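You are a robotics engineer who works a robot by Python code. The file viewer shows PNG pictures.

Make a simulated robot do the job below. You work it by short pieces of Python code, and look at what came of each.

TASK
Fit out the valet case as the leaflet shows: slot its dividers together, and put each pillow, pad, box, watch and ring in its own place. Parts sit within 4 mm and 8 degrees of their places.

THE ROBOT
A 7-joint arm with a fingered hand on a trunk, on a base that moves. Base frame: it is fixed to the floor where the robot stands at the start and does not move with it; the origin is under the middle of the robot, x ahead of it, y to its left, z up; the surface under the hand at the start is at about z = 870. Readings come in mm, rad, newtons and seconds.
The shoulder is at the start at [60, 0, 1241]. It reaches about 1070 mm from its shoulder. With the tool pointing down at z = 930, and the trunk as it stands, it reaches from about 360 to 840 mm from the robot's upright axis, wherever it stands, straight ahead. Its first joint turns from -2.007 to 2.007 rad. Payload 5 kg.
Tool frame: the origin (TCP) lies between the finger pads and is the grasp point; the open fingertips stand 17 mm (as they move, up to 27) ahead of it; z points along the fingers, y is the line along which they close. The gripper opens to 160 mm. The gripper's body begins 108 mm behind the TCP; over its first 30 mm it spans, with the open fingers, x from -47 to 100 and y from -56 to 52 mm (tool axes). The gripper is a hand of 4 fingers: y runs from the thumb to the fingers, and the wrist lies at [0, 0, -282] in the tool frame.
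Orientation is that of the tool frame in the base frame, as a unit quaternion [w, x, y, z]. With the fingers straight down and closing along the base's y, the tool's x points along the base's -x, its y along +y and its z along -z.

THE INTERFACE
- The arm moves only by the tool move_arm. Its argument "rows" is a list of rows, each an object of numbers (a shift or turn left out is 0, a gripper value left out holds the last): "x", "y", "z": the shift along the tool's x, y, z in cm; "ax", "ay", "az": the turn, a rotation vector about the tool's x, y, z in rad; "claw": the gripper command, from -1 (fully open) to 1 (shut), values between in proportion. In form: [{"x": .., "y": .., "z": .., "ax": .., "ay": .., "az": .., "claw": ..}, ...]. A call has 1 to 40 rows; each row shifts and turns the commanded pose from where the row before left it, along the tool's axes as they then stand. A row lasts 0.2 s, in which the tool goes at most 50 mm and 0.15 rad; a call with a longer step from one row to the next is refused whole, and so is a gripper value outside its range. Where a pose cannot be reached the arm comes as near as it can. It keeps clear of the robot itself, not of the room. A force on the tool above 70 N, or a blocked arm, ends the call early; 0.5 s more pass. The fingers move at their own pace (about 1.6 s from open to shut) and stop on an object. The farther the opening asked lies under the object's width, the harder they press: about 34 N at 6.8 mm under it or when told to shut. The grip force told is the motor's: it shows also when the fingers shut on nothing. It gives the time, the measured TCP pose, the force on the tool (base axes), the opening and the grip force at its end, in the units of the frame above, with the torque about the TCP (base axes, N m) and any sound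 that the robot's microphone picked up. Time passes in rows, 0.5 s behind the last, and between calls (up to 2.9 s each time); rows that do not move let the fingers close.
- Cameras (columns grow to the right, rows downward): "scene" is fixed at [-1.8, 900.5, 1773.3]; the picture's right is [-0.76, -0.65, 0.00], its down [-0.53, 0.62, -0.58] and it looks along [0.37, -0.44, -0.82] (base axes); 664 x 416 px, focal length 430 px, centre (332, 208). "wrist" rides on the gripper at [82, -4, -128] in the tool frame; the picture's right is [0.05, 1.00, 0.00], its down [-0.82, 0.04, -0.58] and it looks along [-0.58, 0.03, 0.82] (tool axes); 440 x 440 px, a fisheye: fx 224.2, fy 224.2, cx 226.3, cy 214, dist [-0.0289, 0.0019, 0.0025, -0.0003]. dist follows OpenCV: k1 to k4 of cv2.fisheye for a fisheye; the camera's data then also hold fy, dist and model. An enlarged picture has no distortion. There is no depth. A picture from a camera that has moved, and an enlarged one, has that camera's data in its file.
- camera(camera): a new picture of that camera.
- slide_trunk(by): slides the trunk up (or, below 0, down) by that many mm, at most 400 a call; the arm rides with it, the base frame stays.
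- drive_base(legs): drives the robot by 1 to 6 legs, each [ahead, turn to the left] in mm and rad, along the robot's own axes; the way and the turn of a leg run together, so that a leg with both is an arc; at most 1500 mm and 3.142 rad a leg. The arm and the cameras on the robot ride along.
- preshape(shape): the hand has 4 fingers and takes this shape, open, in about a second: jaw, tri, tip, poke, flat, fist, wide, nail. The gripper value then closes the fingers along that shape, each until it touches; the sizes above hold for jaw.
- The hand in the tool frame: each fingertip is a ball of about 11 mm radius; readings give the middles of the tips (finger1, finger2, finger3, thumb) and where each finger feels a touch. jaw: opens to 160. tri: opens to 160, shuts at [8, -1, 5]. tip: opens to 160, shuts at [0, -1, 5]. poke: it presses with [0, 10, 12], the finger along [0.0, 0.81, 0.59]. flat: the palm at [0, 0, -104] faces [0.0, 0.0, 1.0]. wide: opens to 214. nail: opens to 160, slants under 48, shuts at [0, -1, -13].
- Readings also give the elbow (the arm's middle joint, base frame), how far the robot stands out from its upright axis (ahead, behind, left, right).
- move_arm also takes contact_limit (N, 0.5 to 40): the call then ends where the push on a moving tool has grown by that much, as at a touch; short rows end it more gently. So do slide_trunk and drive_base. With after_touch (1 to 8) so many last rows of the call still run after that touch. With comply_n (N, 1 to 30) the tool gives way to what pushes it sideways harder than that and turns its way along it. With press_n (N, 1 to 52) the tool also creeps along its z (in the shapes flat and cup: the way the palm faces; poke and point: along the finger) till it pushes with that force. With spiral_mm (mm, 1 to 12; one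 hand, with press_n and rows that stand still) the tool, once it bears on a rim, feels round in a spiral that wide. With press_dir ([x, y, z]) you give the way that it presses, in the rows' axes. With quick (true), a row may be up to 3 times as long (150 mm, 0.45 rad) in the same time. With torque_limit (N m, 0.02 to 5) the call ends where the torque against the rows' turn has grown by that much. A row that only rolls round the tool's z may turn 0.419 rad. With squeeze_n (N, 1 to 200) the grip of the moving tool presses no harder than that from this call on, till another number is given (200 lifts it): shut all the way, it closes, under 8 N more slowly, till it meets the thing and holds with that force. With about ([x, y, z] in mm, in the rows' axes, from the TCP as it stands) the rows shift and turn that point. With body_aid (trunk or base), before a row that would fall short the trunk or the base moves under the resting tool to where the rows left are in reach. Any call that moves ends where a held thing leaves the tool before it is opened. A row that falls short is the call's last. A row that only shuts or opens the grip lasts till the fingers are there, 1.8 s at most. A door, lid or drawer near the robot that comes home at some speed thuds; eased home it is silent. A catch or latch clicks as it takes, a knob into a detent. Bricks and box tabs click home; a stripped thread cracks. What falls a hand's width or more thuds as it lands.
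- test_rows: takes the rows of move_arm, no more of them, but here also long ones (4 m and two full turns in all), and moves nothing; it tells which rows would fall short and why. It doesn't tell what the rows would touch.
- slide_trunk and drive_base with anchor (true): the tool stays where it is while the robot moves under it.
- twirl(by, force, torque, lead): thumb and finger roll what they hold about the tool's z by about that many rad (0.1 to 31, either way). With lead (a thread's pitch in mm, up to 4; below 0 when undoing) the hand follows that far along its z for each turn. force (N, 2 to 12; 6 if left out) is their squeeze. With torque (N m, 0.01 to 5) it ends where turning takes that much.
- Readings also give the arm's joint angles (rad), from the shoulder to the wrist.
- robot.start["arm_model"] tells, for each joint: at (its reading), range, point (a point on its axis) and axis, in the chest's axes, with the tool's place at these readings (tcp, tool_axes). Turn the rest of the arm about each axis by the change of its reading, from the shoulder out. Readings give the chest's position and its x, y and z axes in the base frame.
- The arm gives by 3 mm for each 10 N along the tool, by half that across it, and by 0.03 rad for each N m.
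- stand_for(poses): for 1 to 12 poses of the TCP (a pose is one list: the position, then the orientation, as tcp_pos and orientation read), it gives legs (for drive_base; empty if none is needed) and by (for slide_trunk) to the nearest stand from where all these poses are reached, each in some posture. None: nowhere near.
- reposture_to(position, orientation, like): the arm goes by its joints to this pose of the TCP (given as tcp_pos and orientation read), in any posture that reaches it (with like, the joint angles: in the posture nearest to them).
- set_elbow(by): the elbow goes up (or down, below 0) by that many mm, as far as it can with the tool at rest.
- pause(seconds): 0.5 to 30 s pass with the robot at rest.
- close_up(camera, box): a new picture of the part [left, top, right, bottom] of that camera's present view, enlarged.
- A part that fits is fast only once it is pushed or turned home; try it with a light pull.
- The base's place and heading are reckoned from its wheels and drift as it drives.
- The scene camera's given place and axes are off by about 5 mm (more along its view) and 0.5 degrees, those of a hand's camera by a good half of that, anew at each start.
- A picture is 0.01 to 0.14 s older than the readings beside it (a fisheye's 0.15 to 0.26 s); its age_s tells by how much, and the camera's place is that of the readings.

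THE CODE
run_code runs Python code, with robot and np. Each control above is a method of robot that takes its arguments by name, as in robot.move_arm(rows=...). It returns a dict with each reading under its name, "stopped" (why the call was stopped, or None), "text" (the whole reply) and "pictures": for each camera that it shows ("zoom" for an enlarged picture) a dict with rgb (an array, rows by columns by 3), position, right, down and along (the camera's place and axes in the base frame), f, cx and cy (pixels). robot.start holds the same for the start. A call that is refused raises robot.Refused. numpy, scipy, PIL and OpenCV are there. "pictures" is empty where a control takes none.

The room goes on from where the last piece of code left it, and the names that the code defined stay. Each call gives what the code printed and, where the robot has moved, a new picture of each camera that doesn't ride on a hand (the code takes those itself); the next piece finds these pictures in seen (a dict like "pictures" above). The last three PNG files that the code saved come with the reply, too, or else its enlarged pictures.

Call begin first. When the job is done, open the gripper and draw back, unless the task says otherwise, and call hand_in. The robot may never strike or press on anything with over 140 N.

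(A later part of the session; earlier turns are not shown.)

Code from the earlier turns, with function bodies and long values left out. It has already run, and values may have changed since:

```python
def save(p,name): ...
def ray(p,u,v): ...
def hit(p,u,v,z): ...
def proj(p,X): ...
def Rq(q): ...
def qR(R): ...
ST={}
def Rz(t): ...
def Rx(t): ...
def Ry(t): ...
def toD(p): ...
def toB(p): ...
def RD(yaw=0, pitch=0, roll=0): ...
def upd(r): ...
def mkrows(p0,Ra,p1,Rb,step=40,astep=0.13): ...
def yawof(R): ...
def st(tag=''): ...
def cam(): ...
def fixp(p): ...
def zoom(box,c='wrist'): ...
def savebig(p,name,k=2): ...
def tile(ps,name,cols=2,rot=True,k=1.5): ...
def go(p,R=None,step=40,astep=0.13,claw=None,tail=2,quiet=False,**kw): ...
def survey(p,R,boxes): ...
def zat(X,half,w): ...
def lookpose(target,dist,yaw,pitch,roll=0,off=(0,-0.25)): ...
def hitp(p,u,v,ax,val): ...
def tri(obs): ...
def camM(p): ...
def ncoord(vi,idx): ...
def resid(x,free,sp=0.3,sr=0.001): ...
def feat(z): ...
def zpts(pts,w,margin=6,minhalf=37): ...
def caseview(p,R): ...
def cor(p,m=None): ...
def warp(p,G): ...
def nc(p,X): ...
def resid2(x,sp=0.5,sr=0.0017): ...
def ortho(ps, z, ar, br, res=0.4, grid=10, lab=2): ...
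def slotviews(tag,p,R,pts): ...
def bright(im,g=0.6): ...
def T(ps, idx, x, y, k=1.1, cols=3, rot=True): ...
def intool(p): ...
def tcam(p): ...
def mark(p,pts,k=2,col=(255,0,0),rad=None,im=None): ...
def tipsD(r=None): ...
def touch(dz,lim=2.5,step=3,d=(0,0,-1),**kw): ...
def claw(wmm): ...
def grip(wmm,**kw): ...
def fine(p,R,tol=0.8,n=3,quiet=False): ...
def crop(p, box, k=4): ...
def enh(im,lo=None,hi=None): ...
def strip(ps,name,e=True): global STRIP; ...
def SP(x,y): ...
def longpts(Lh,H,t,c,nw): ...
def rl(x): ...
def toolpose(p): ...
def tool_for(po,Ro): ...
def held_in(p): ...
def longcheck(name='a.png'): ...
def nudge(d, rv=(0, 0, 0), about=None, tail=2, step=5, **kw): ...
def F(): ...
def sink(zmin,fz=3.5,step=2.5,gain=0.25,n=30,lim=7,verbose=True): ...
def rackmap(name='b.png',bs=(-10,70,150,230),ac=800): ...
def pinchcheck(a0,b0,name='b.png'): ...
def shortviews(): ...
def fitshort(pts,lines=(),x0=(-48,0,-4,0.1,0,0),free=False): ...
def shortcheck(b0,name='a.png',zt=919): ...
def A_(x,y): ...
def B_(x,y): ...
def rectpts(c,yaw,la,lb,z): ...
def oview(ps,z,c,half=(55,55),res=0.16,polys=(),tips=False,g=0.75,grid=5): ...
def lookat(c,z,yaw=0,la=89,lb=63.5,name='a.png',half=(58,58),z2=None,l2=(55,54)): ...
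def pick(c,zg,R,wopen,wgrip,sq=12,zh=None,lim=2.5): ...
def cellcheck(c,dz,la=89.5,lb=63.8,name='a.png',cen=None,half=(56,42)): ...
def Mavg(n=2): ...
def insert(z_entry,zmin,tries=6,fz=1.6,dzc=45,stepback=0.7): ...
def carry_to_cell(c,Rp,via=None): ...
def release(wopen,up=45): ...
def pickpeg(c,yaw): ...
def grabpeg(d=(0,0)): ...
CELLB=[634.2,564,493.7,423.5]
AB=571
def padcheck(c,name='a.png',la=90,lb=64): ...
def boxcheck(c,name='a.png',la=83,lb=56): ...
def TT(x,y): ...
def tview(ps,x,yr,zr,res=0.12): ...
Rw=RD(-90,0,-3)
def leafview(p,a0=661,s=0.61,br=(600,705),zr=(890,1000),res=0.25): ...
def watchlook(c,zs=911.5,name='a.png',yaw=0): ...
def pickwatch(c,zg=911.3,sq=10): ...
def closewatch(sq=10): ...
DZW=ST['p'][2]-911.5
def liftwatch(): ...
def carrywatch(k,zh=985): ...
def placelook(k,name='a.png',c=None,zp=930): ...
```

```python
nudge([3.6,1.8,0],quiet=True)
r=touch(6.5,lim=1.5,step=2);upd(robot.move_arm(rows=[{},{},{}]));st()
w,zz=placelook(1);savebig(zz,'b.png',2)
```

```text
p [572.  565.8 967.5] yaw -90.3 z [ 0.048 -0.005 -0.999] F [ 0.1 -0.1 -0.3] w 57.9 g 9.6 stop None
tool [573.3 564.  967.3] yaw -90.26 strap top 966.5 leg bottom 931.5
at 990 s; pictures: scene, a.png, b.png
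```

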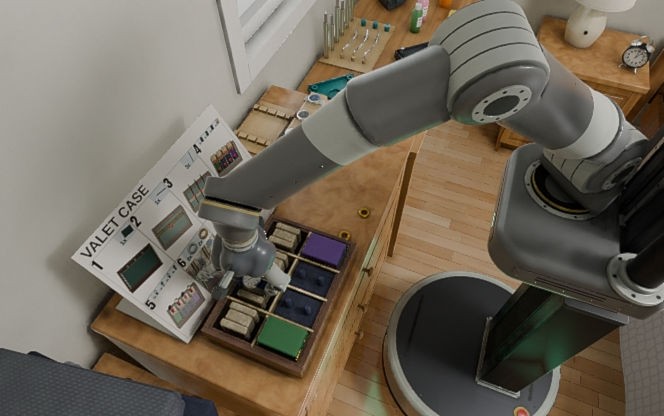

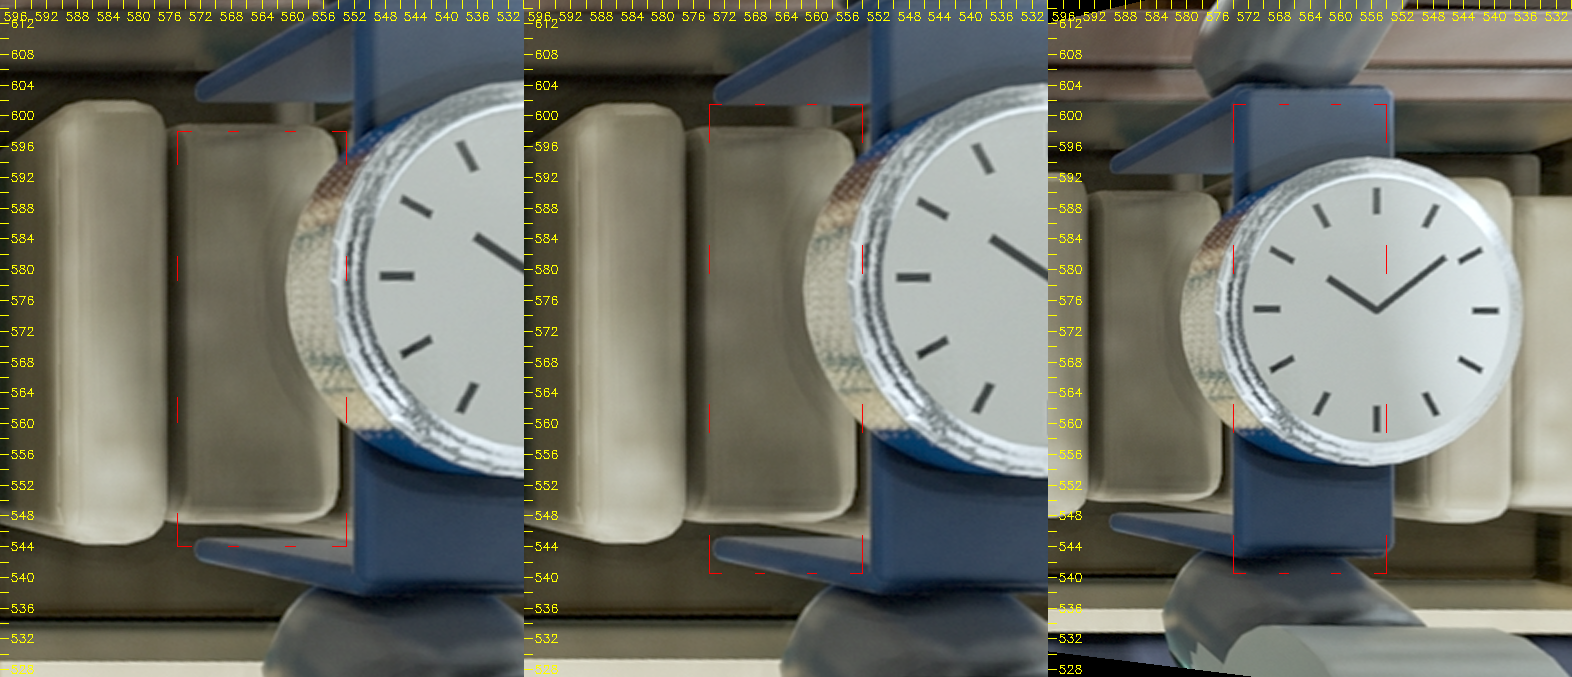

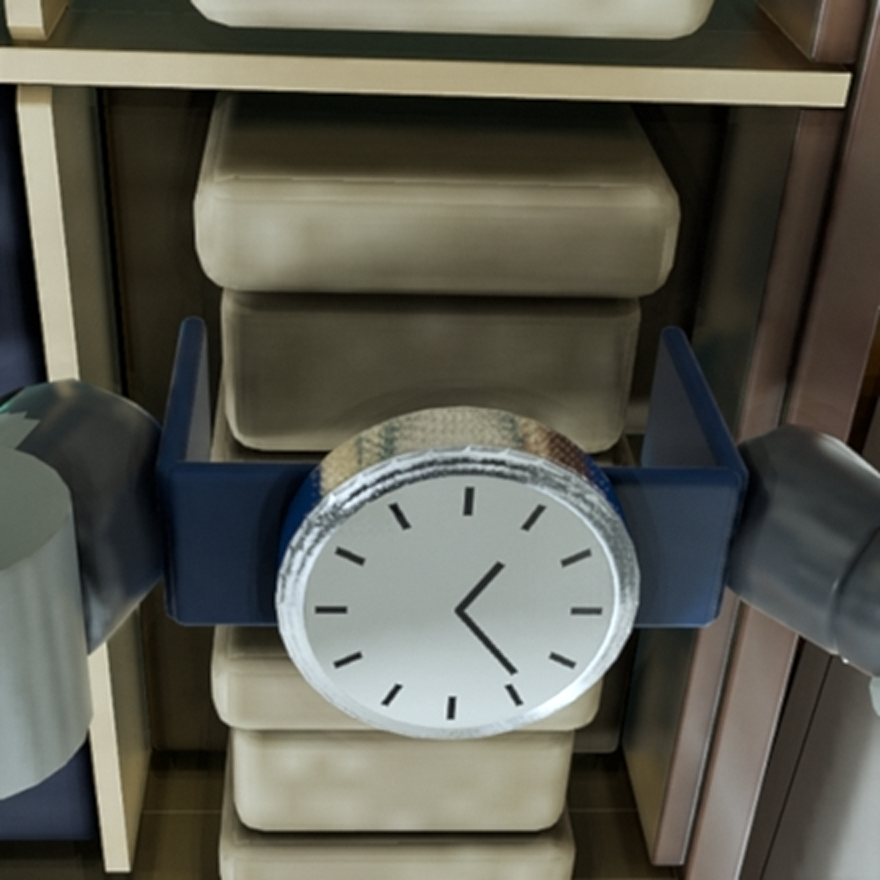

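```python
nudge([-0.5,1.7,0],quiet=True)
r=sink(952,fz=0.8,step=2.5,n=8,lim=2)
w,zz=placelook(1)
```

```text
[571.4 566.  964.1] [-0.2 -0.1  0.3] [-0.   -0.04 -0.02] 57.9 
[571.4 566.2 963.7] [-1.1 -0.1  2.7] [ 0.02 -0.03 -0.02] 57.9 S
tool [573.  565.4 965.1] yaw -90.17 strap top 964.3 leg bottom 929.3
at 994 s; pictures: scene, a.png
```

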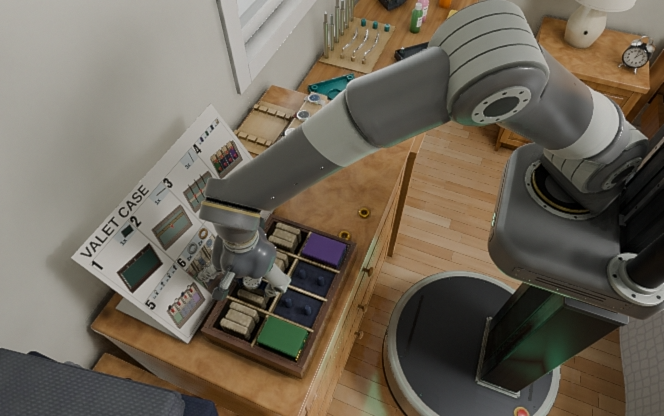

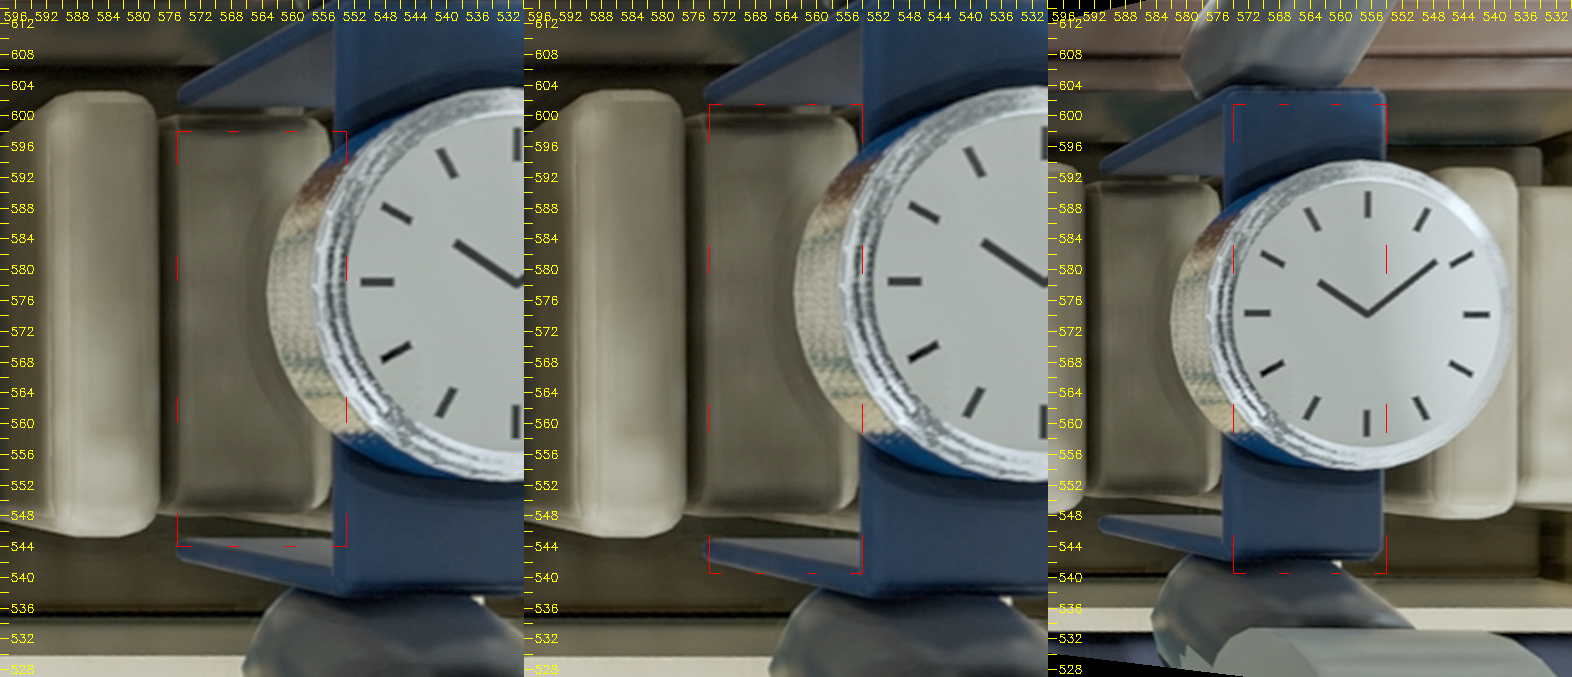

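```python
print(ST['r'].get('touch'))
nudge([0,0,3.5],quiet=True)
nudge([1.1,0.6,0],quiet=True)
r=sink(952,fz=0.8,step=2,n=8,lim=2)
w,zz=placelook(1)
```

```text
[None, [-0.3, 31.1, 5.3], None, [0.0, -30.5, 4.1]]
[573. 567. 968.] [-0.3  0.  -0.3] [-0.02 -0.02 -0.01] 57.9 
[573.9 566.  963.4] [-0.  -0.2 -0.3] [-0.   -0.01  0.  ] 57.9 
[574.3 565.9 961.6] [ 0.1  0.4 -0.6] [ 0.01  0.04 -0.01] 57.9 
[573.2 566.5 960.6] [-0.1  0.3 -0.9] [-0.   -0.01 -0.03] 57.9 
[572.8 566.  958.8] [ 0.5  0.2 -0.6] [ 0.01 -0.01  0.02] 57.9 
[573.7 566.7 955.7] [-0.3  0.1 -0.5] [-0.    0.02  0.  ] 57.9 
[571.6 566.1 953. ] [ 0.1  0.1 -0.6] [-0.06 -0.02  0.03] 57.9 
[573.5 565.8 952. ] [ 0.2 -0.2 -0.9] [ 0.03 -0.02  0.  ] 57.9 
tool [573.9 565.9 951.7] yaw -90.22 strap top 950.9 leg bottom 915.9
at 1004 s; pictures: scene, a.png
```

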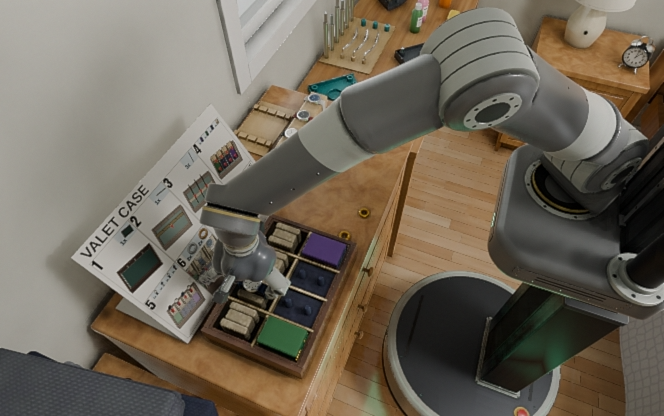

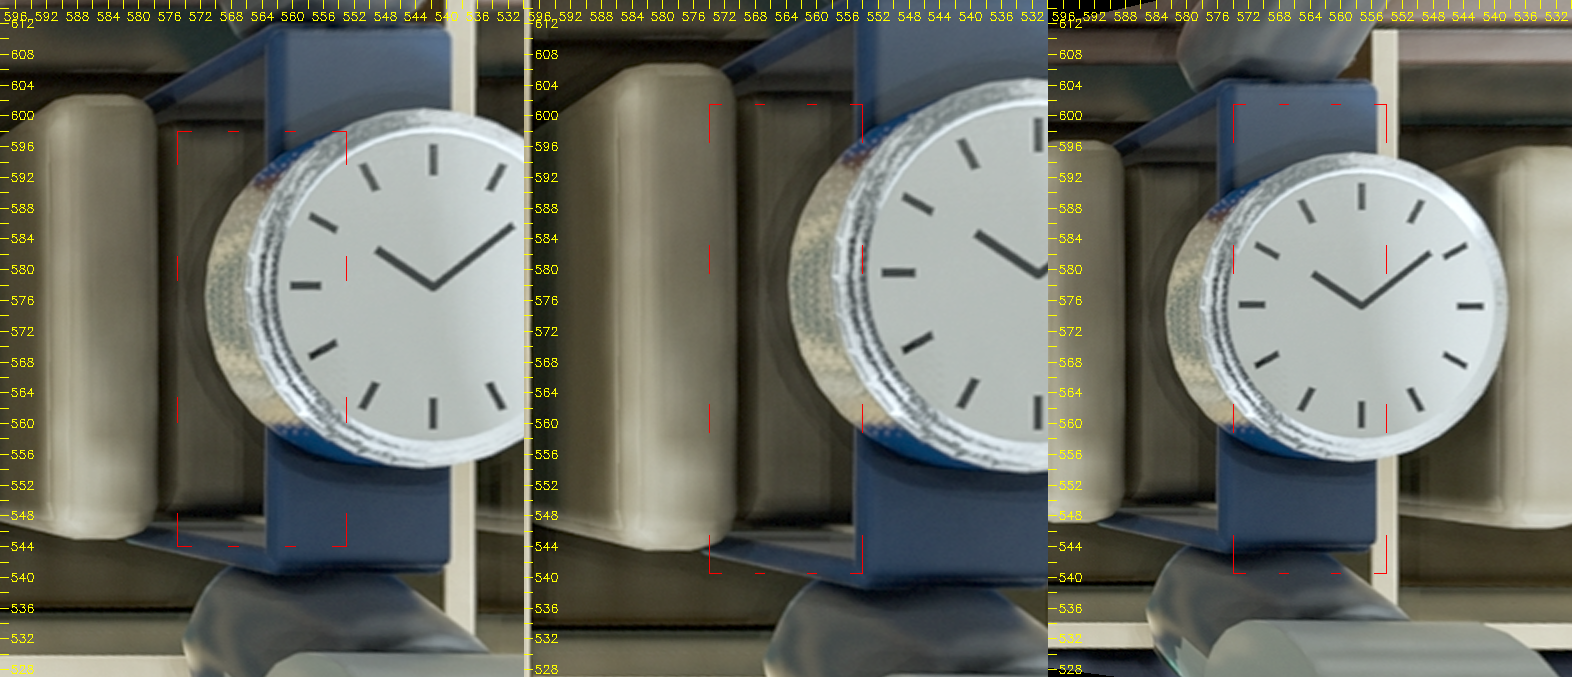

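```python
r=sink(925,fz=0.6,step=2,n=14,lim=1.8)
st();print(r.get('touch'),tipsD().round(1))
w,zz=placelook(1);savebig(w,'b.png',2)
```

```text
[574.6 565.9 949.9] [-0.4 -0.1 -0.9] [-0.02 -0.02 -0.04] 57.9 
[574.5 565.  947.7] [-0.1  0.  -0.8] [-0.04  0.01 -0.01] 57.9 
[573.6 565.3 945.5] [ 0.  -0.2 -0.9] [0.02 0.03 0.03] 57.9 
[572.8 565.6 943.9] [-0.2 -0.1 -0.3] [0.03 0.02 0.  ] 57.9 
[574.2 565.3 940.5] [ 0.2 -0.1 -0.6] [-0.    0.03  0.01] 57.9 
[573.6 564.9 938.7] [-0.3  0.2 -0.5] [-0.    0.02 -0.04] 57.9 
[572.6 564.6 937.3] [-0.   0.1 -0.6] [-0.   -0.04 -0.01] 57.9 
[574.6 564.3 935.4] [0.9 0.4 0.4] [0.03 0.1  0.01] 57.8 S
[574.7 564.6 935. ] [ 1.5 -0.1  4.5] [0.02 0.06 0.05] 57.7 S
 p [574.7 564.6 935. ] yaw -90.3 z [ 0.046 -0.006 -0.999] F [ 1.5 -0.1  4.5] w 57.7 g 9.7 stop stopped in row 3: the force on the tool changed by as much as was asked; the commanded pose now lies on the row's line, as far along as the tool got
[None, [0.2, 29.9, 4.6], None, [0.4, -34.6, 6.4]] [[677.4 594.  936.1]
 [613.  564.9 931. ]
 [669.5 534.1 936.1]
 [532.3 564.8 929.4]]
tool [574.2 565.  935.6] yaw -90.19 strap top 934.8 leg bottom 899.8
at 1014 s; pictures: scene, a.png, b.png
```

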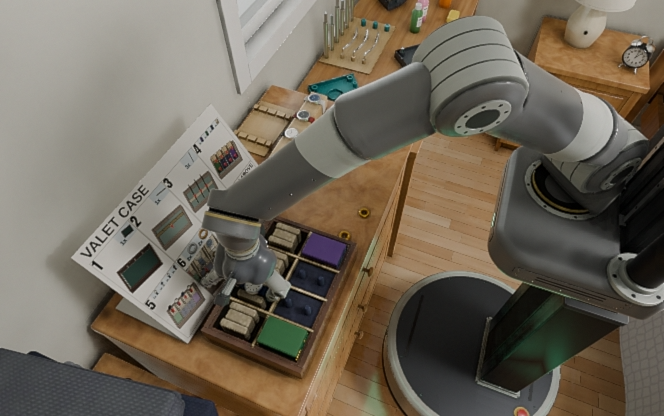

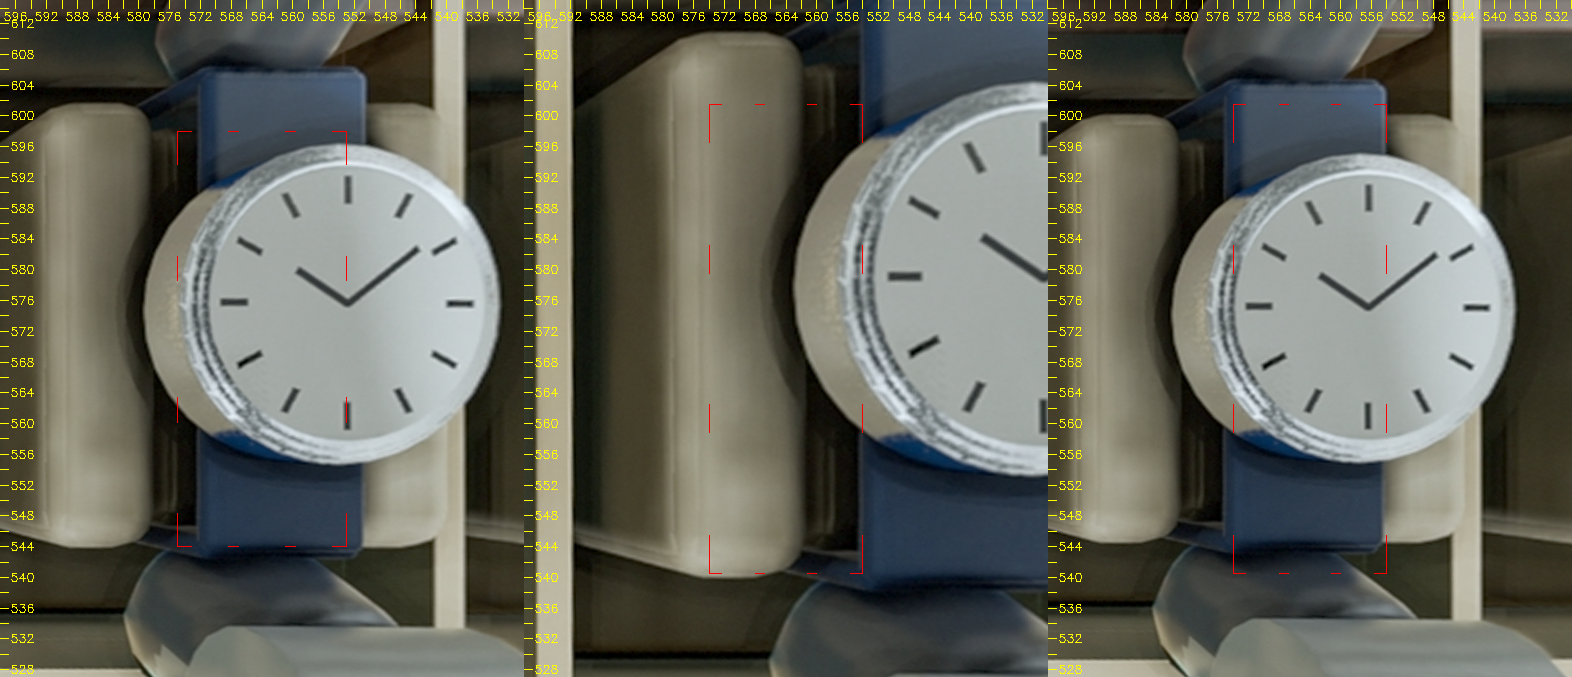

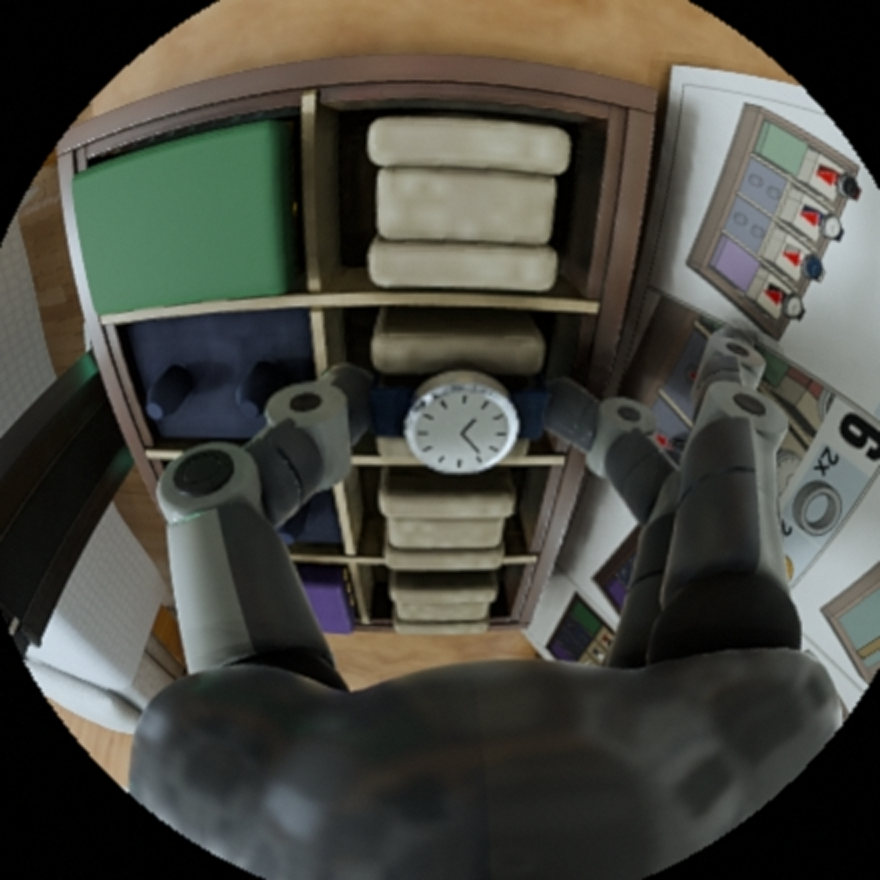

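```python
def relwatch(k,up=1.5):
    nudge([0,0,up],quiet=True,tail=2)
    r=upd(robot.move_arm(rows=[dict(claw=claw(59)),{},{},dict(claw=claw(62.5)),{},{},dict(claw=claw(67)),{},{}]));st();print(r.get('touch'))
    r=go(ST['p']+[0,0,40],step=6,tail=2)
    return seatlook(k)
def seatlook(k,name='a.png'):
    c=(AB,CELLB[k])
    w=cam();W=cor(w)
    zz=zpts(np.vstack([rectpts(c,0,104,76,919),rectpts(c,0,70,40,944)]),W,minhalf=20)
    ims=[oview([zz],z,c,(50,38),res=0.15,polys=[rectpts(c,0,l1,l2,z)],g=0.7,grid=2) for z,l1,l2 in((919,92,66),(931,61,20),(942,37,37))]
    tile(ims,name,cols=3,rot=False,k=1);savebig(zz,'b.png',1.6)
    return zz
zz=relwatch(1)
```

```text
p [576.2 564.7 937.5] yaw -90.2 z [ 0.049 -0.006 -0.999] F [1.6 0.1 0.3] w 66.3 g 0.0 stop None
[None, None, None, [-7.7, -50.9, 14.2]]
 p [576.4 563.7 977.4] yaw -90.1 z [ 0.048 -0.005 -0.999] F [ 0.3 -0.3  0.1] w 67.7 g 0.1 stop None
at 1019 s; pictures: scene, a.png, b.png
```

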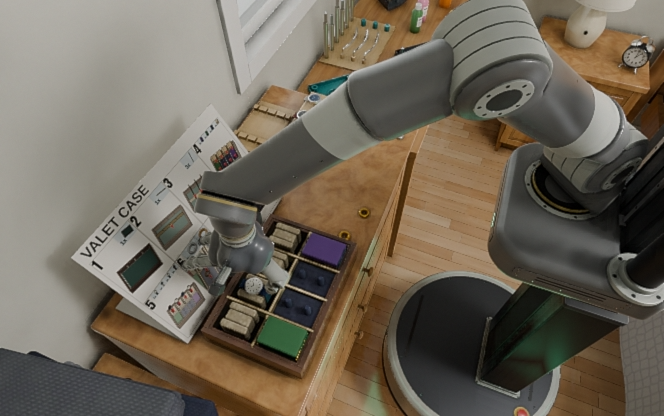

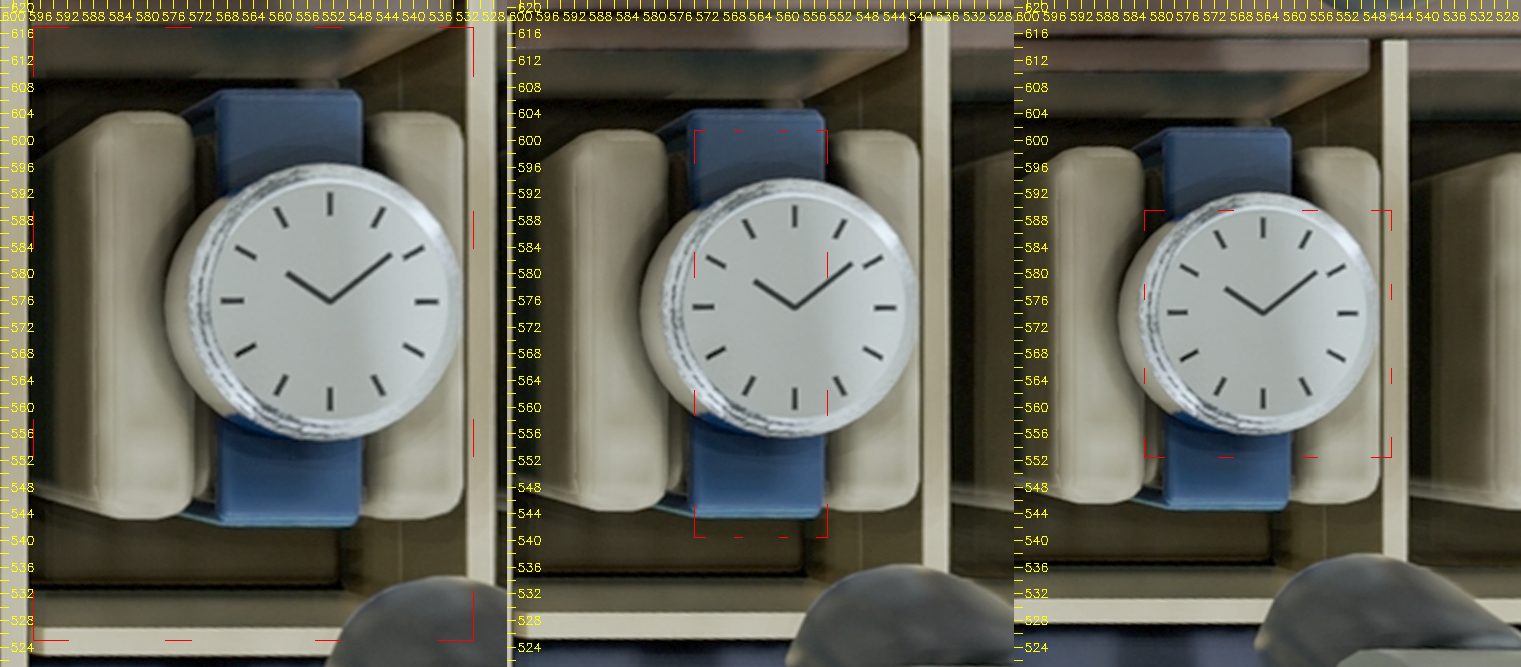

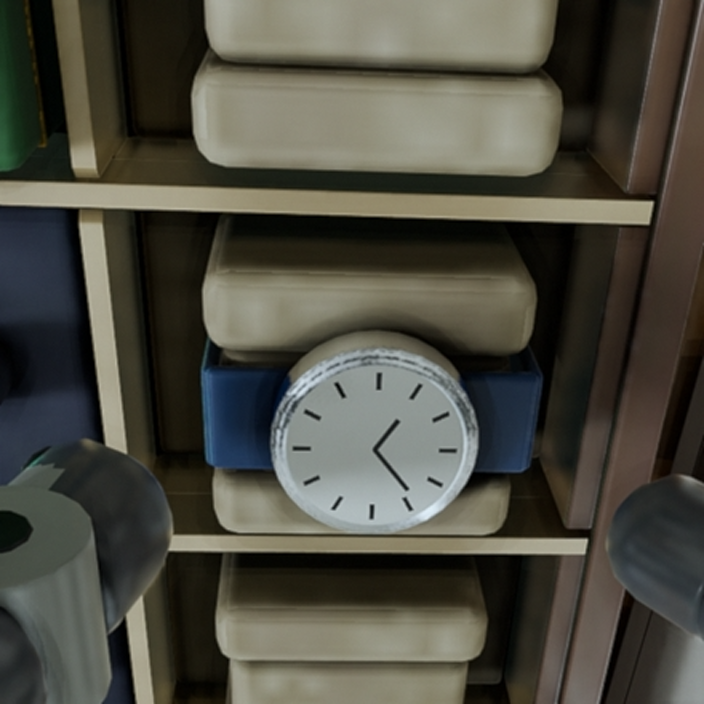

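```python
def gowatch(b):
    go(np.r_[ST['p'][:2],1020],Rw,step=20,quiet=True,tail=0)
    go([575,min(b+60,220),1020],Rw,step=35,quiet=True,tail=0)
    grip(72)
    go([701,b,1000],Rw,step=25,quiet=True)
    fine([701,b,945],Rw,tol=1.3)
    return watchlook((701,b))
zz=gowatch(112)
```

```text
p [700.6 112.3 944.9] yaw -89.9 z [ 0.047 -0.003 -0.999] F [ 0.1 -0.2 -0.1] w 71.0 g 0.0 stop None
tool [699.8 112.3 945.6] yaw -89.98
at 1028 s; pictures: scene, a.png
```

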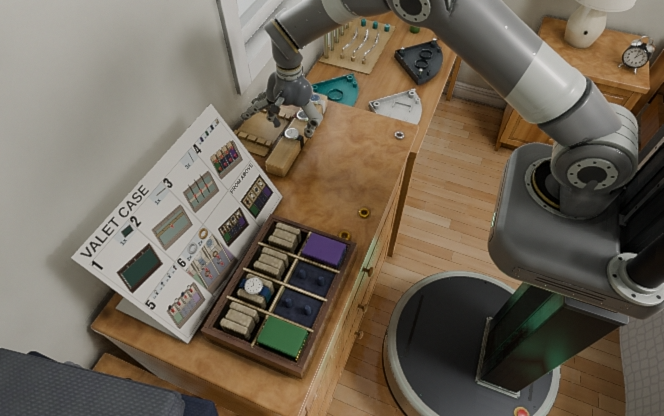

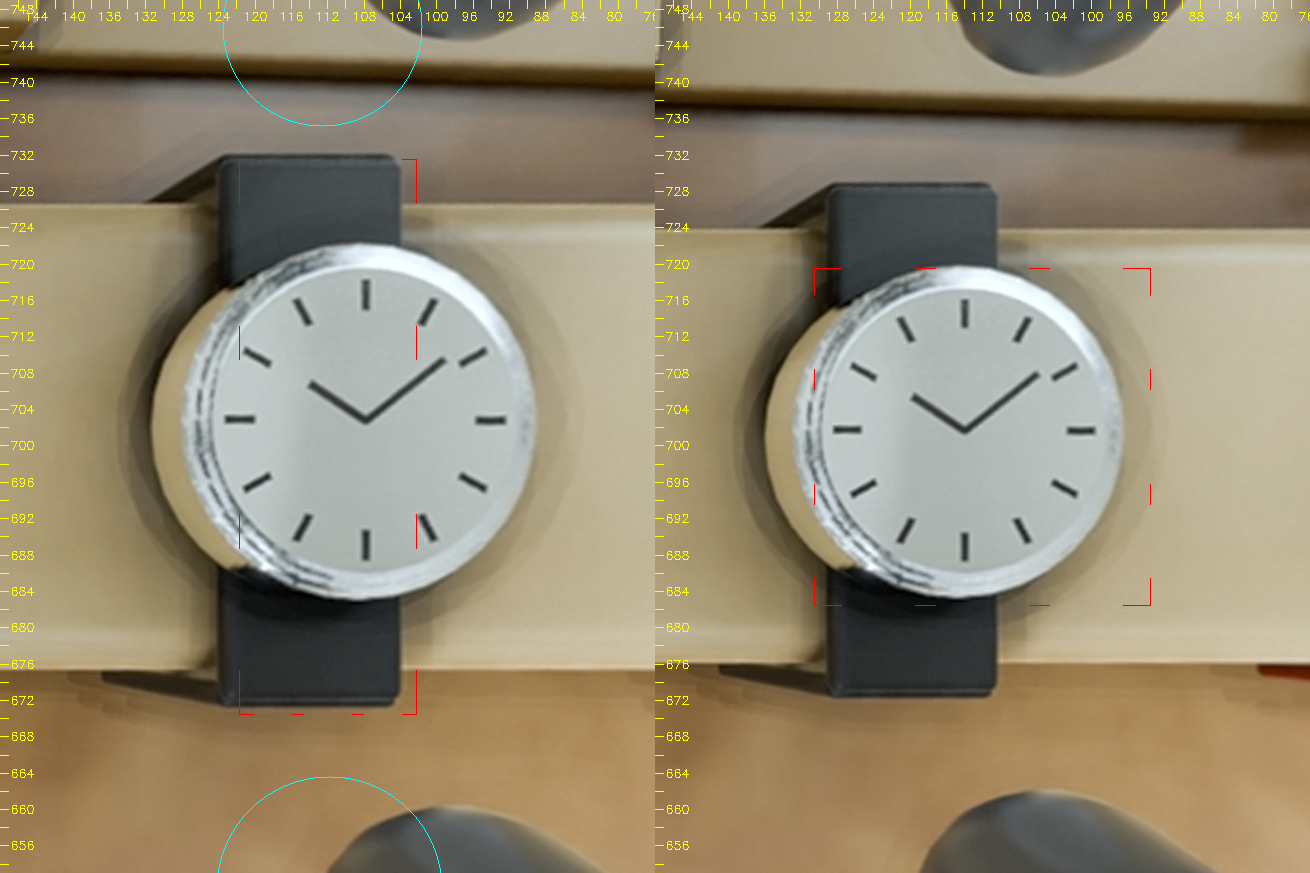

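```python
def grabwatch(c):
    global DZW
    ok=pickwatch(c,zg=911.6)
    if not ok: return False
    closewatch()
    DZW=ST['p'][2]-911.5
    nudge([0,0,8],step=2,tail=3);print(ST['r'].get('touch'))
    zz=watchlook(c,zs=ST['p'][2]-DZW);return True
ok=grabwatch((701.6,113.8))
```

```text
p [702.6 113.8 937.7] yaw -89.9 z [ 0.052  0.001 -0.999] F [-0.4  0.3 -0. ] w 71.0 g 0.0 stop None
 p [701.2 114.1 912.4] yaw -89.9 z [ 0.052  0.001 -0.999] F [ 0.3  0.  -0.5] w 71.0 g 0.1 stop None
touch None
 p [701.2 114.1 912.3] yaw -89.9 z [ 0.052  0.001 -0.999] F [0.  0.2 0. ] w 57.3 g 10.2 stop None
[None, [-0.4, 30.6, 5.6], None, [-0.9, -31.1, 4.0]] [[29.0, 100.2, 1.7], [-0.6, 39.2, 5.7], [-30.1, 104.2, 1.0], [-0.8, -41.3, 3.6]]
 p [702.8 115.  920. ] yaw -89.9 z [ 0.052  0.001 -0.999] F [ 0.1 -0.  -0.5] w 57.5 g 10.2 stop None
[None, [0.6, 31.3, 5.6], None, [-0.5, -31.3, 4.3]]
tool [701.7 114.5 919.6] yaw -90.01
at 1036 s; pictures: scene, a.png
```

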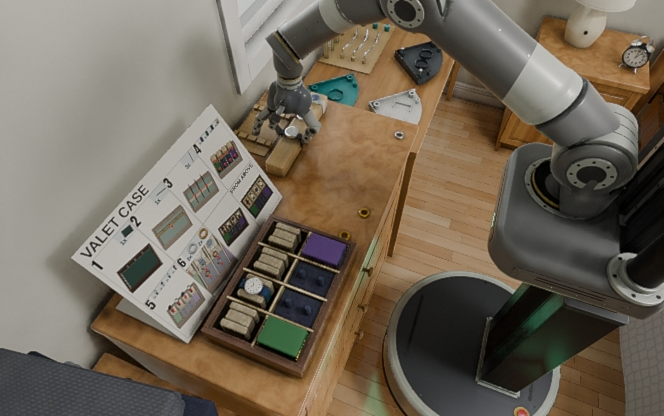

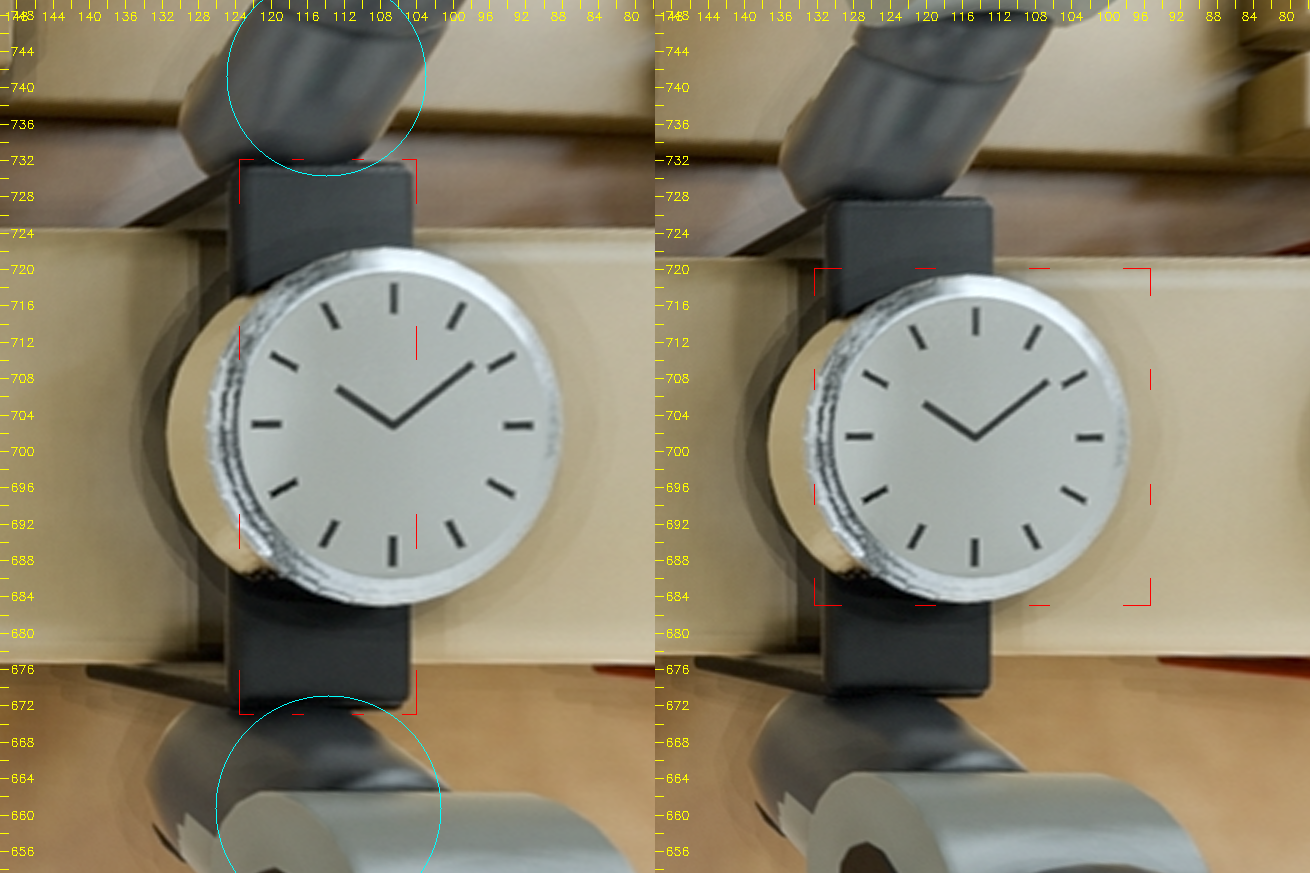

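```python
def carrywatch(k,zh=972,off=(573,0)):
    go([575,min(ST['p'][1]+60,250),1010],Rw,step=20,quiet=True,tail=0)
    go([571,CELLB[k],1010],Rw,step=20,quiet=True);print(ST['r'].get('touch'))
    go([off[0],CELLB[k]+off[1],zh+10],Rw,step=10,quiet=True)
    fine([off[0],CELLB[k]+off[1],zh],Rw,tol=1.3)
if liftwatch():
    carrywatch(3,zh=971,off=(573,-1))
    w,zz=placelook(3)
```

```text
p [701.5 112.1 956.6] yaw -90.0 z [ 0.056  0.001 -0.998] F [ 0.4  0.4 -0.2] w 57.5 g 10.1 stop None
[None, [0.5, 30.7, 6.0], None, [-0.3, -30.9, 4.4]]
[None, [-0.6, 30.5, 5.5], None, [-0.5, -30.7, 3.6]]
 p [573.1 421.6 973.5] yaw -90.0 z [ 0.047 -0.003 -0.999] F [-0.1 -0.1 -0.8] w 56.4 g 10.4 stop None
tool [574.4 421.6 973.1] yaw -90.08 strap top 972.3 leg bottom 937.3
at 1048 s; pictures: scene, a.png
```

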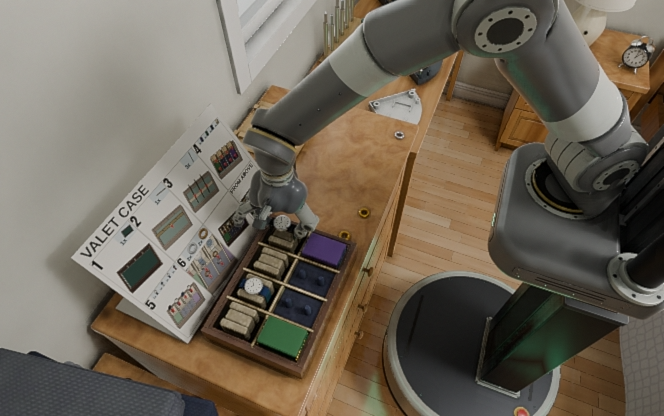

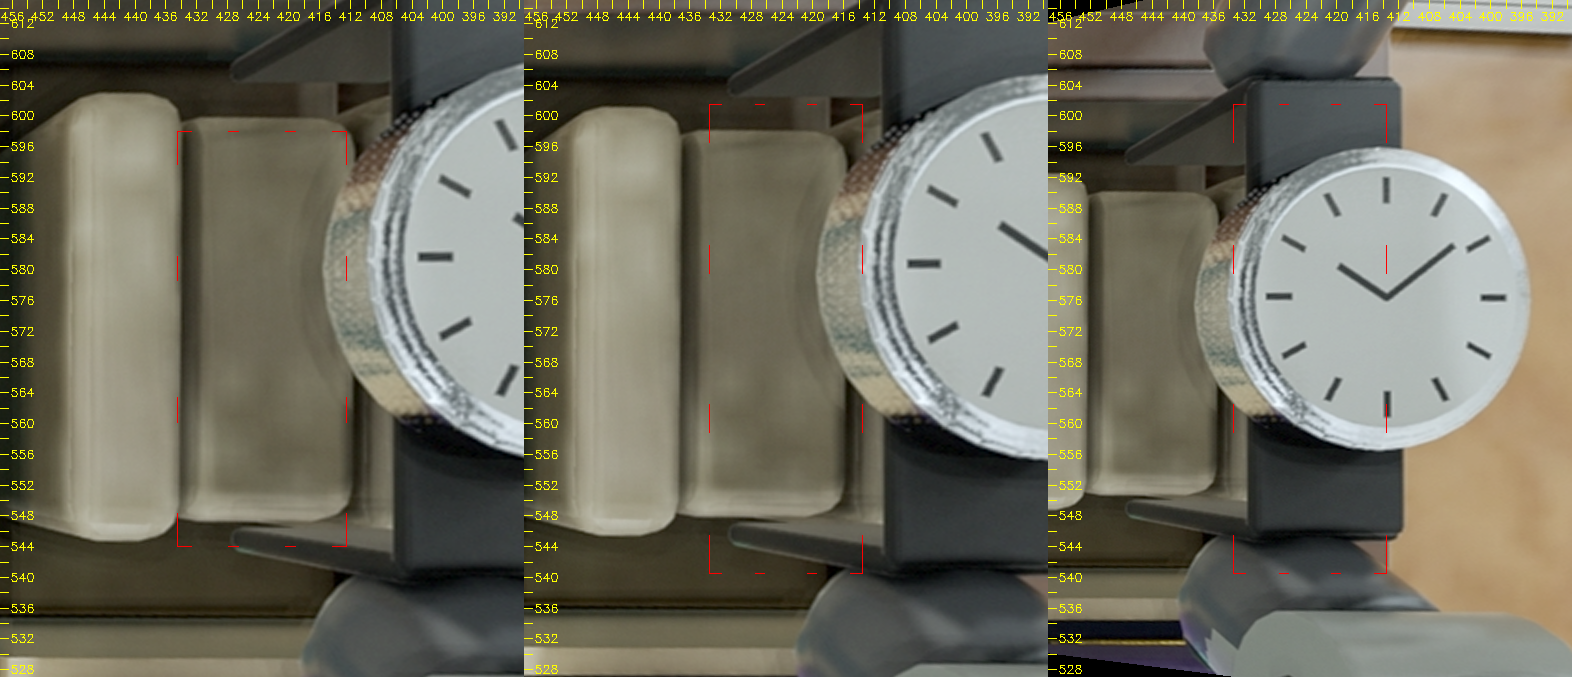

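```python
nudge([-1.0,1.3,0],quiet=True)
r=touch(5,lim=1.5,step=2);upd(robot.move_arm(rows=[{},{},{}]));st()
w,zz=placelook(3)
```

```text
p [571.7 423.9 966.9] yaw -90.0 z [ 0.047 -0.003 -0.999] F [ 0.  -0.  -0.7] w 56.4 g 9.8 stop None
tool [572.7 423.2 967.1] yaw -90.1 strap top 966.3 leg bottom 931.3
at 1051 s; pictures: scene, a.png
```

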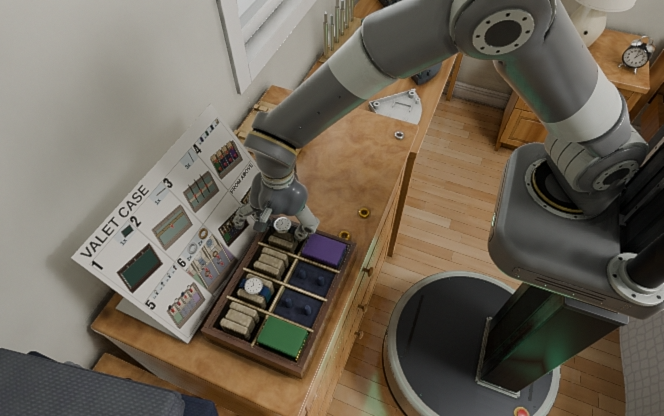

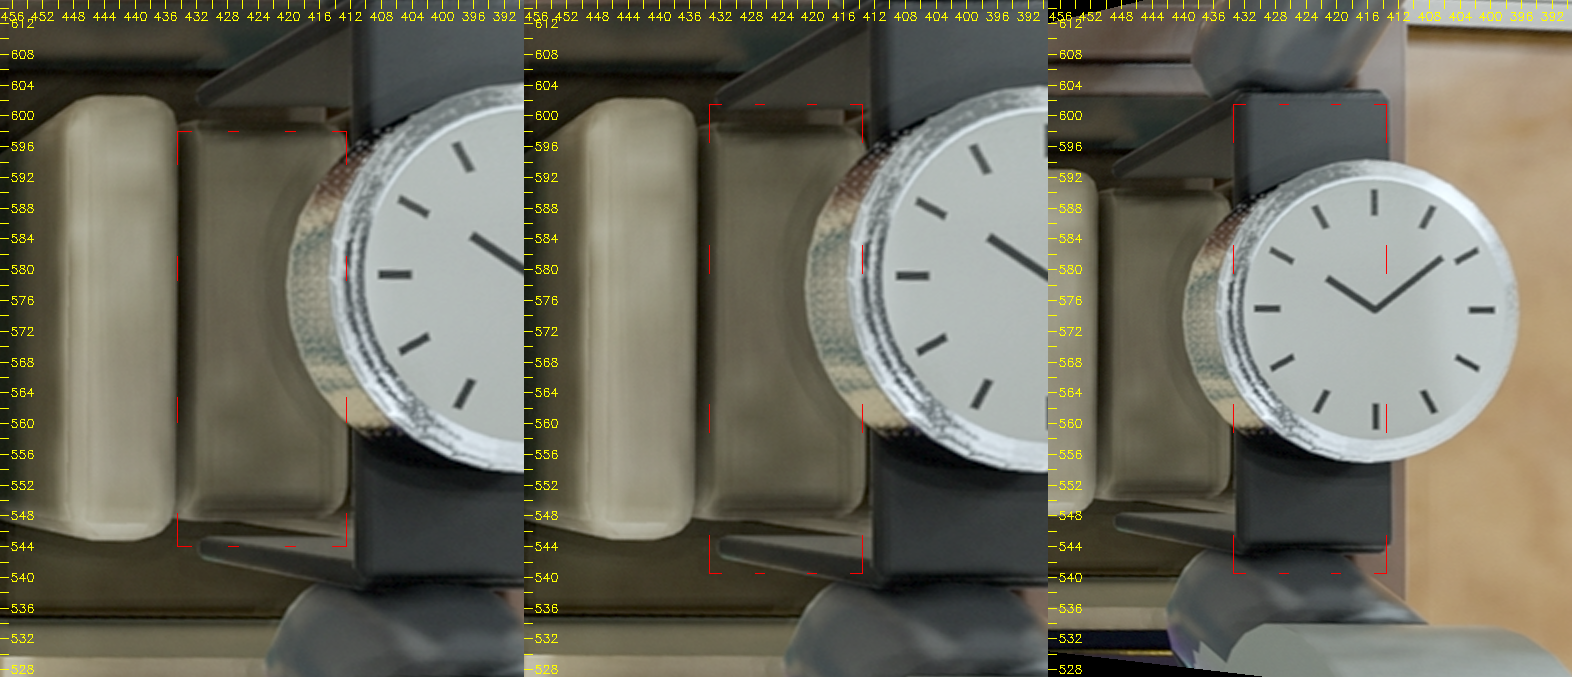

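```python
nudge([0.4,0.6,0],quiet=True)
r=sink(925,fz=0.2,step=2,n=22,lim=1.6)
st();print(r.get('touch'))
w,zz=placelook(3)
```

```text
[572.9 425.5 966.3] [-0.3 -0.3 -0.5] [ 0.05 -0.02 -0.01] 56.4 
[571.2 425.7 965.2] [ 0.1 -0.1 -0.8] [ 0.02 -0.01  0.02] 56.4 
[572.5 424.5 961.3] [ 0.3 -0.1 -0.4] [-0.03  0.01 -0.01] 56.4 
[570.7 424.6 959.4] [ 0.2  0.3 -0.4] [0.   0.   0.01] 56.4 
[570.3 424.7 956.8] [ 0.   0.4 -0.5] [0.01 0.01 0.01] 56.4 
[570.7 425.3 955.8] [-0.1  0.1 -0.5] [-0.03 -0.01 -0.04] 56.4 
[571.9 424.3 953.5] [ 0.1  0.  -0.6] [ 0.01 -0.   -0.05] 56.4 
[571.3 424.9 951.2] [ 0.   0.3 -0.5] [-0.01 -0.02 -0.01] 56.4 
[572.7 423.8 950.1] [-0.  -0.  -0.2] [ 0.01 -0.03  0.01] 56.4 
[573.1 425.2 946.9] [ 0.3  0.5 -0.4] [-0.    0.03 -0.03] 56.4 
[573.2 423.9 944.8] [-0.  -0.3 -0.5] [-0.02 -0.02 -0.02] 56.4 
[572.  423.7 942.5] [-0.1  0.4 -0.8] [0.   0.   0.02] 56.4 
[571.3 424.1 941.5] [-0.   0.1 -0.5] [ 0.01 -0.01  0.  ] 56.4 
[574.5 424.1 938.7] [-0.  -0.4 -0.7] [ 0.02 -0.03 -0.01] 56.4 
[573.6 424.4 937.2] [ 0.4 -0.1 -0.7] [-0.02 -0.04  0.01] 56.6 
[573.5 424.4 936.7] [1.  0.8 0.2] [ 0.    0.07 -0.01] 56.6 S
[573.2 426.3 936.2] [ 0.5 -0.2  1.3] [0.01 0.05 0.02] 56.6 S
 p [573.2 426.3 936.2] yaw -90.0 z [ 0.046  0.001 -0.999] F [ 0.5 -0.2  1.3] w 56.6 g 10.0 stop stopped in row 2: the force on the tool changed by as much as was asked; the commanded pose now lies on the row's line, as far along as the tool got
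[None, [0.3, 32.3, 6.4], None, [-0.2, -32.1, 4.9]]
tool [572.6 423.5 935.4] yaw -90.0 strap top 934.6 leg bottom 899.6
at 1069 s; pictures: scene, a.png
```

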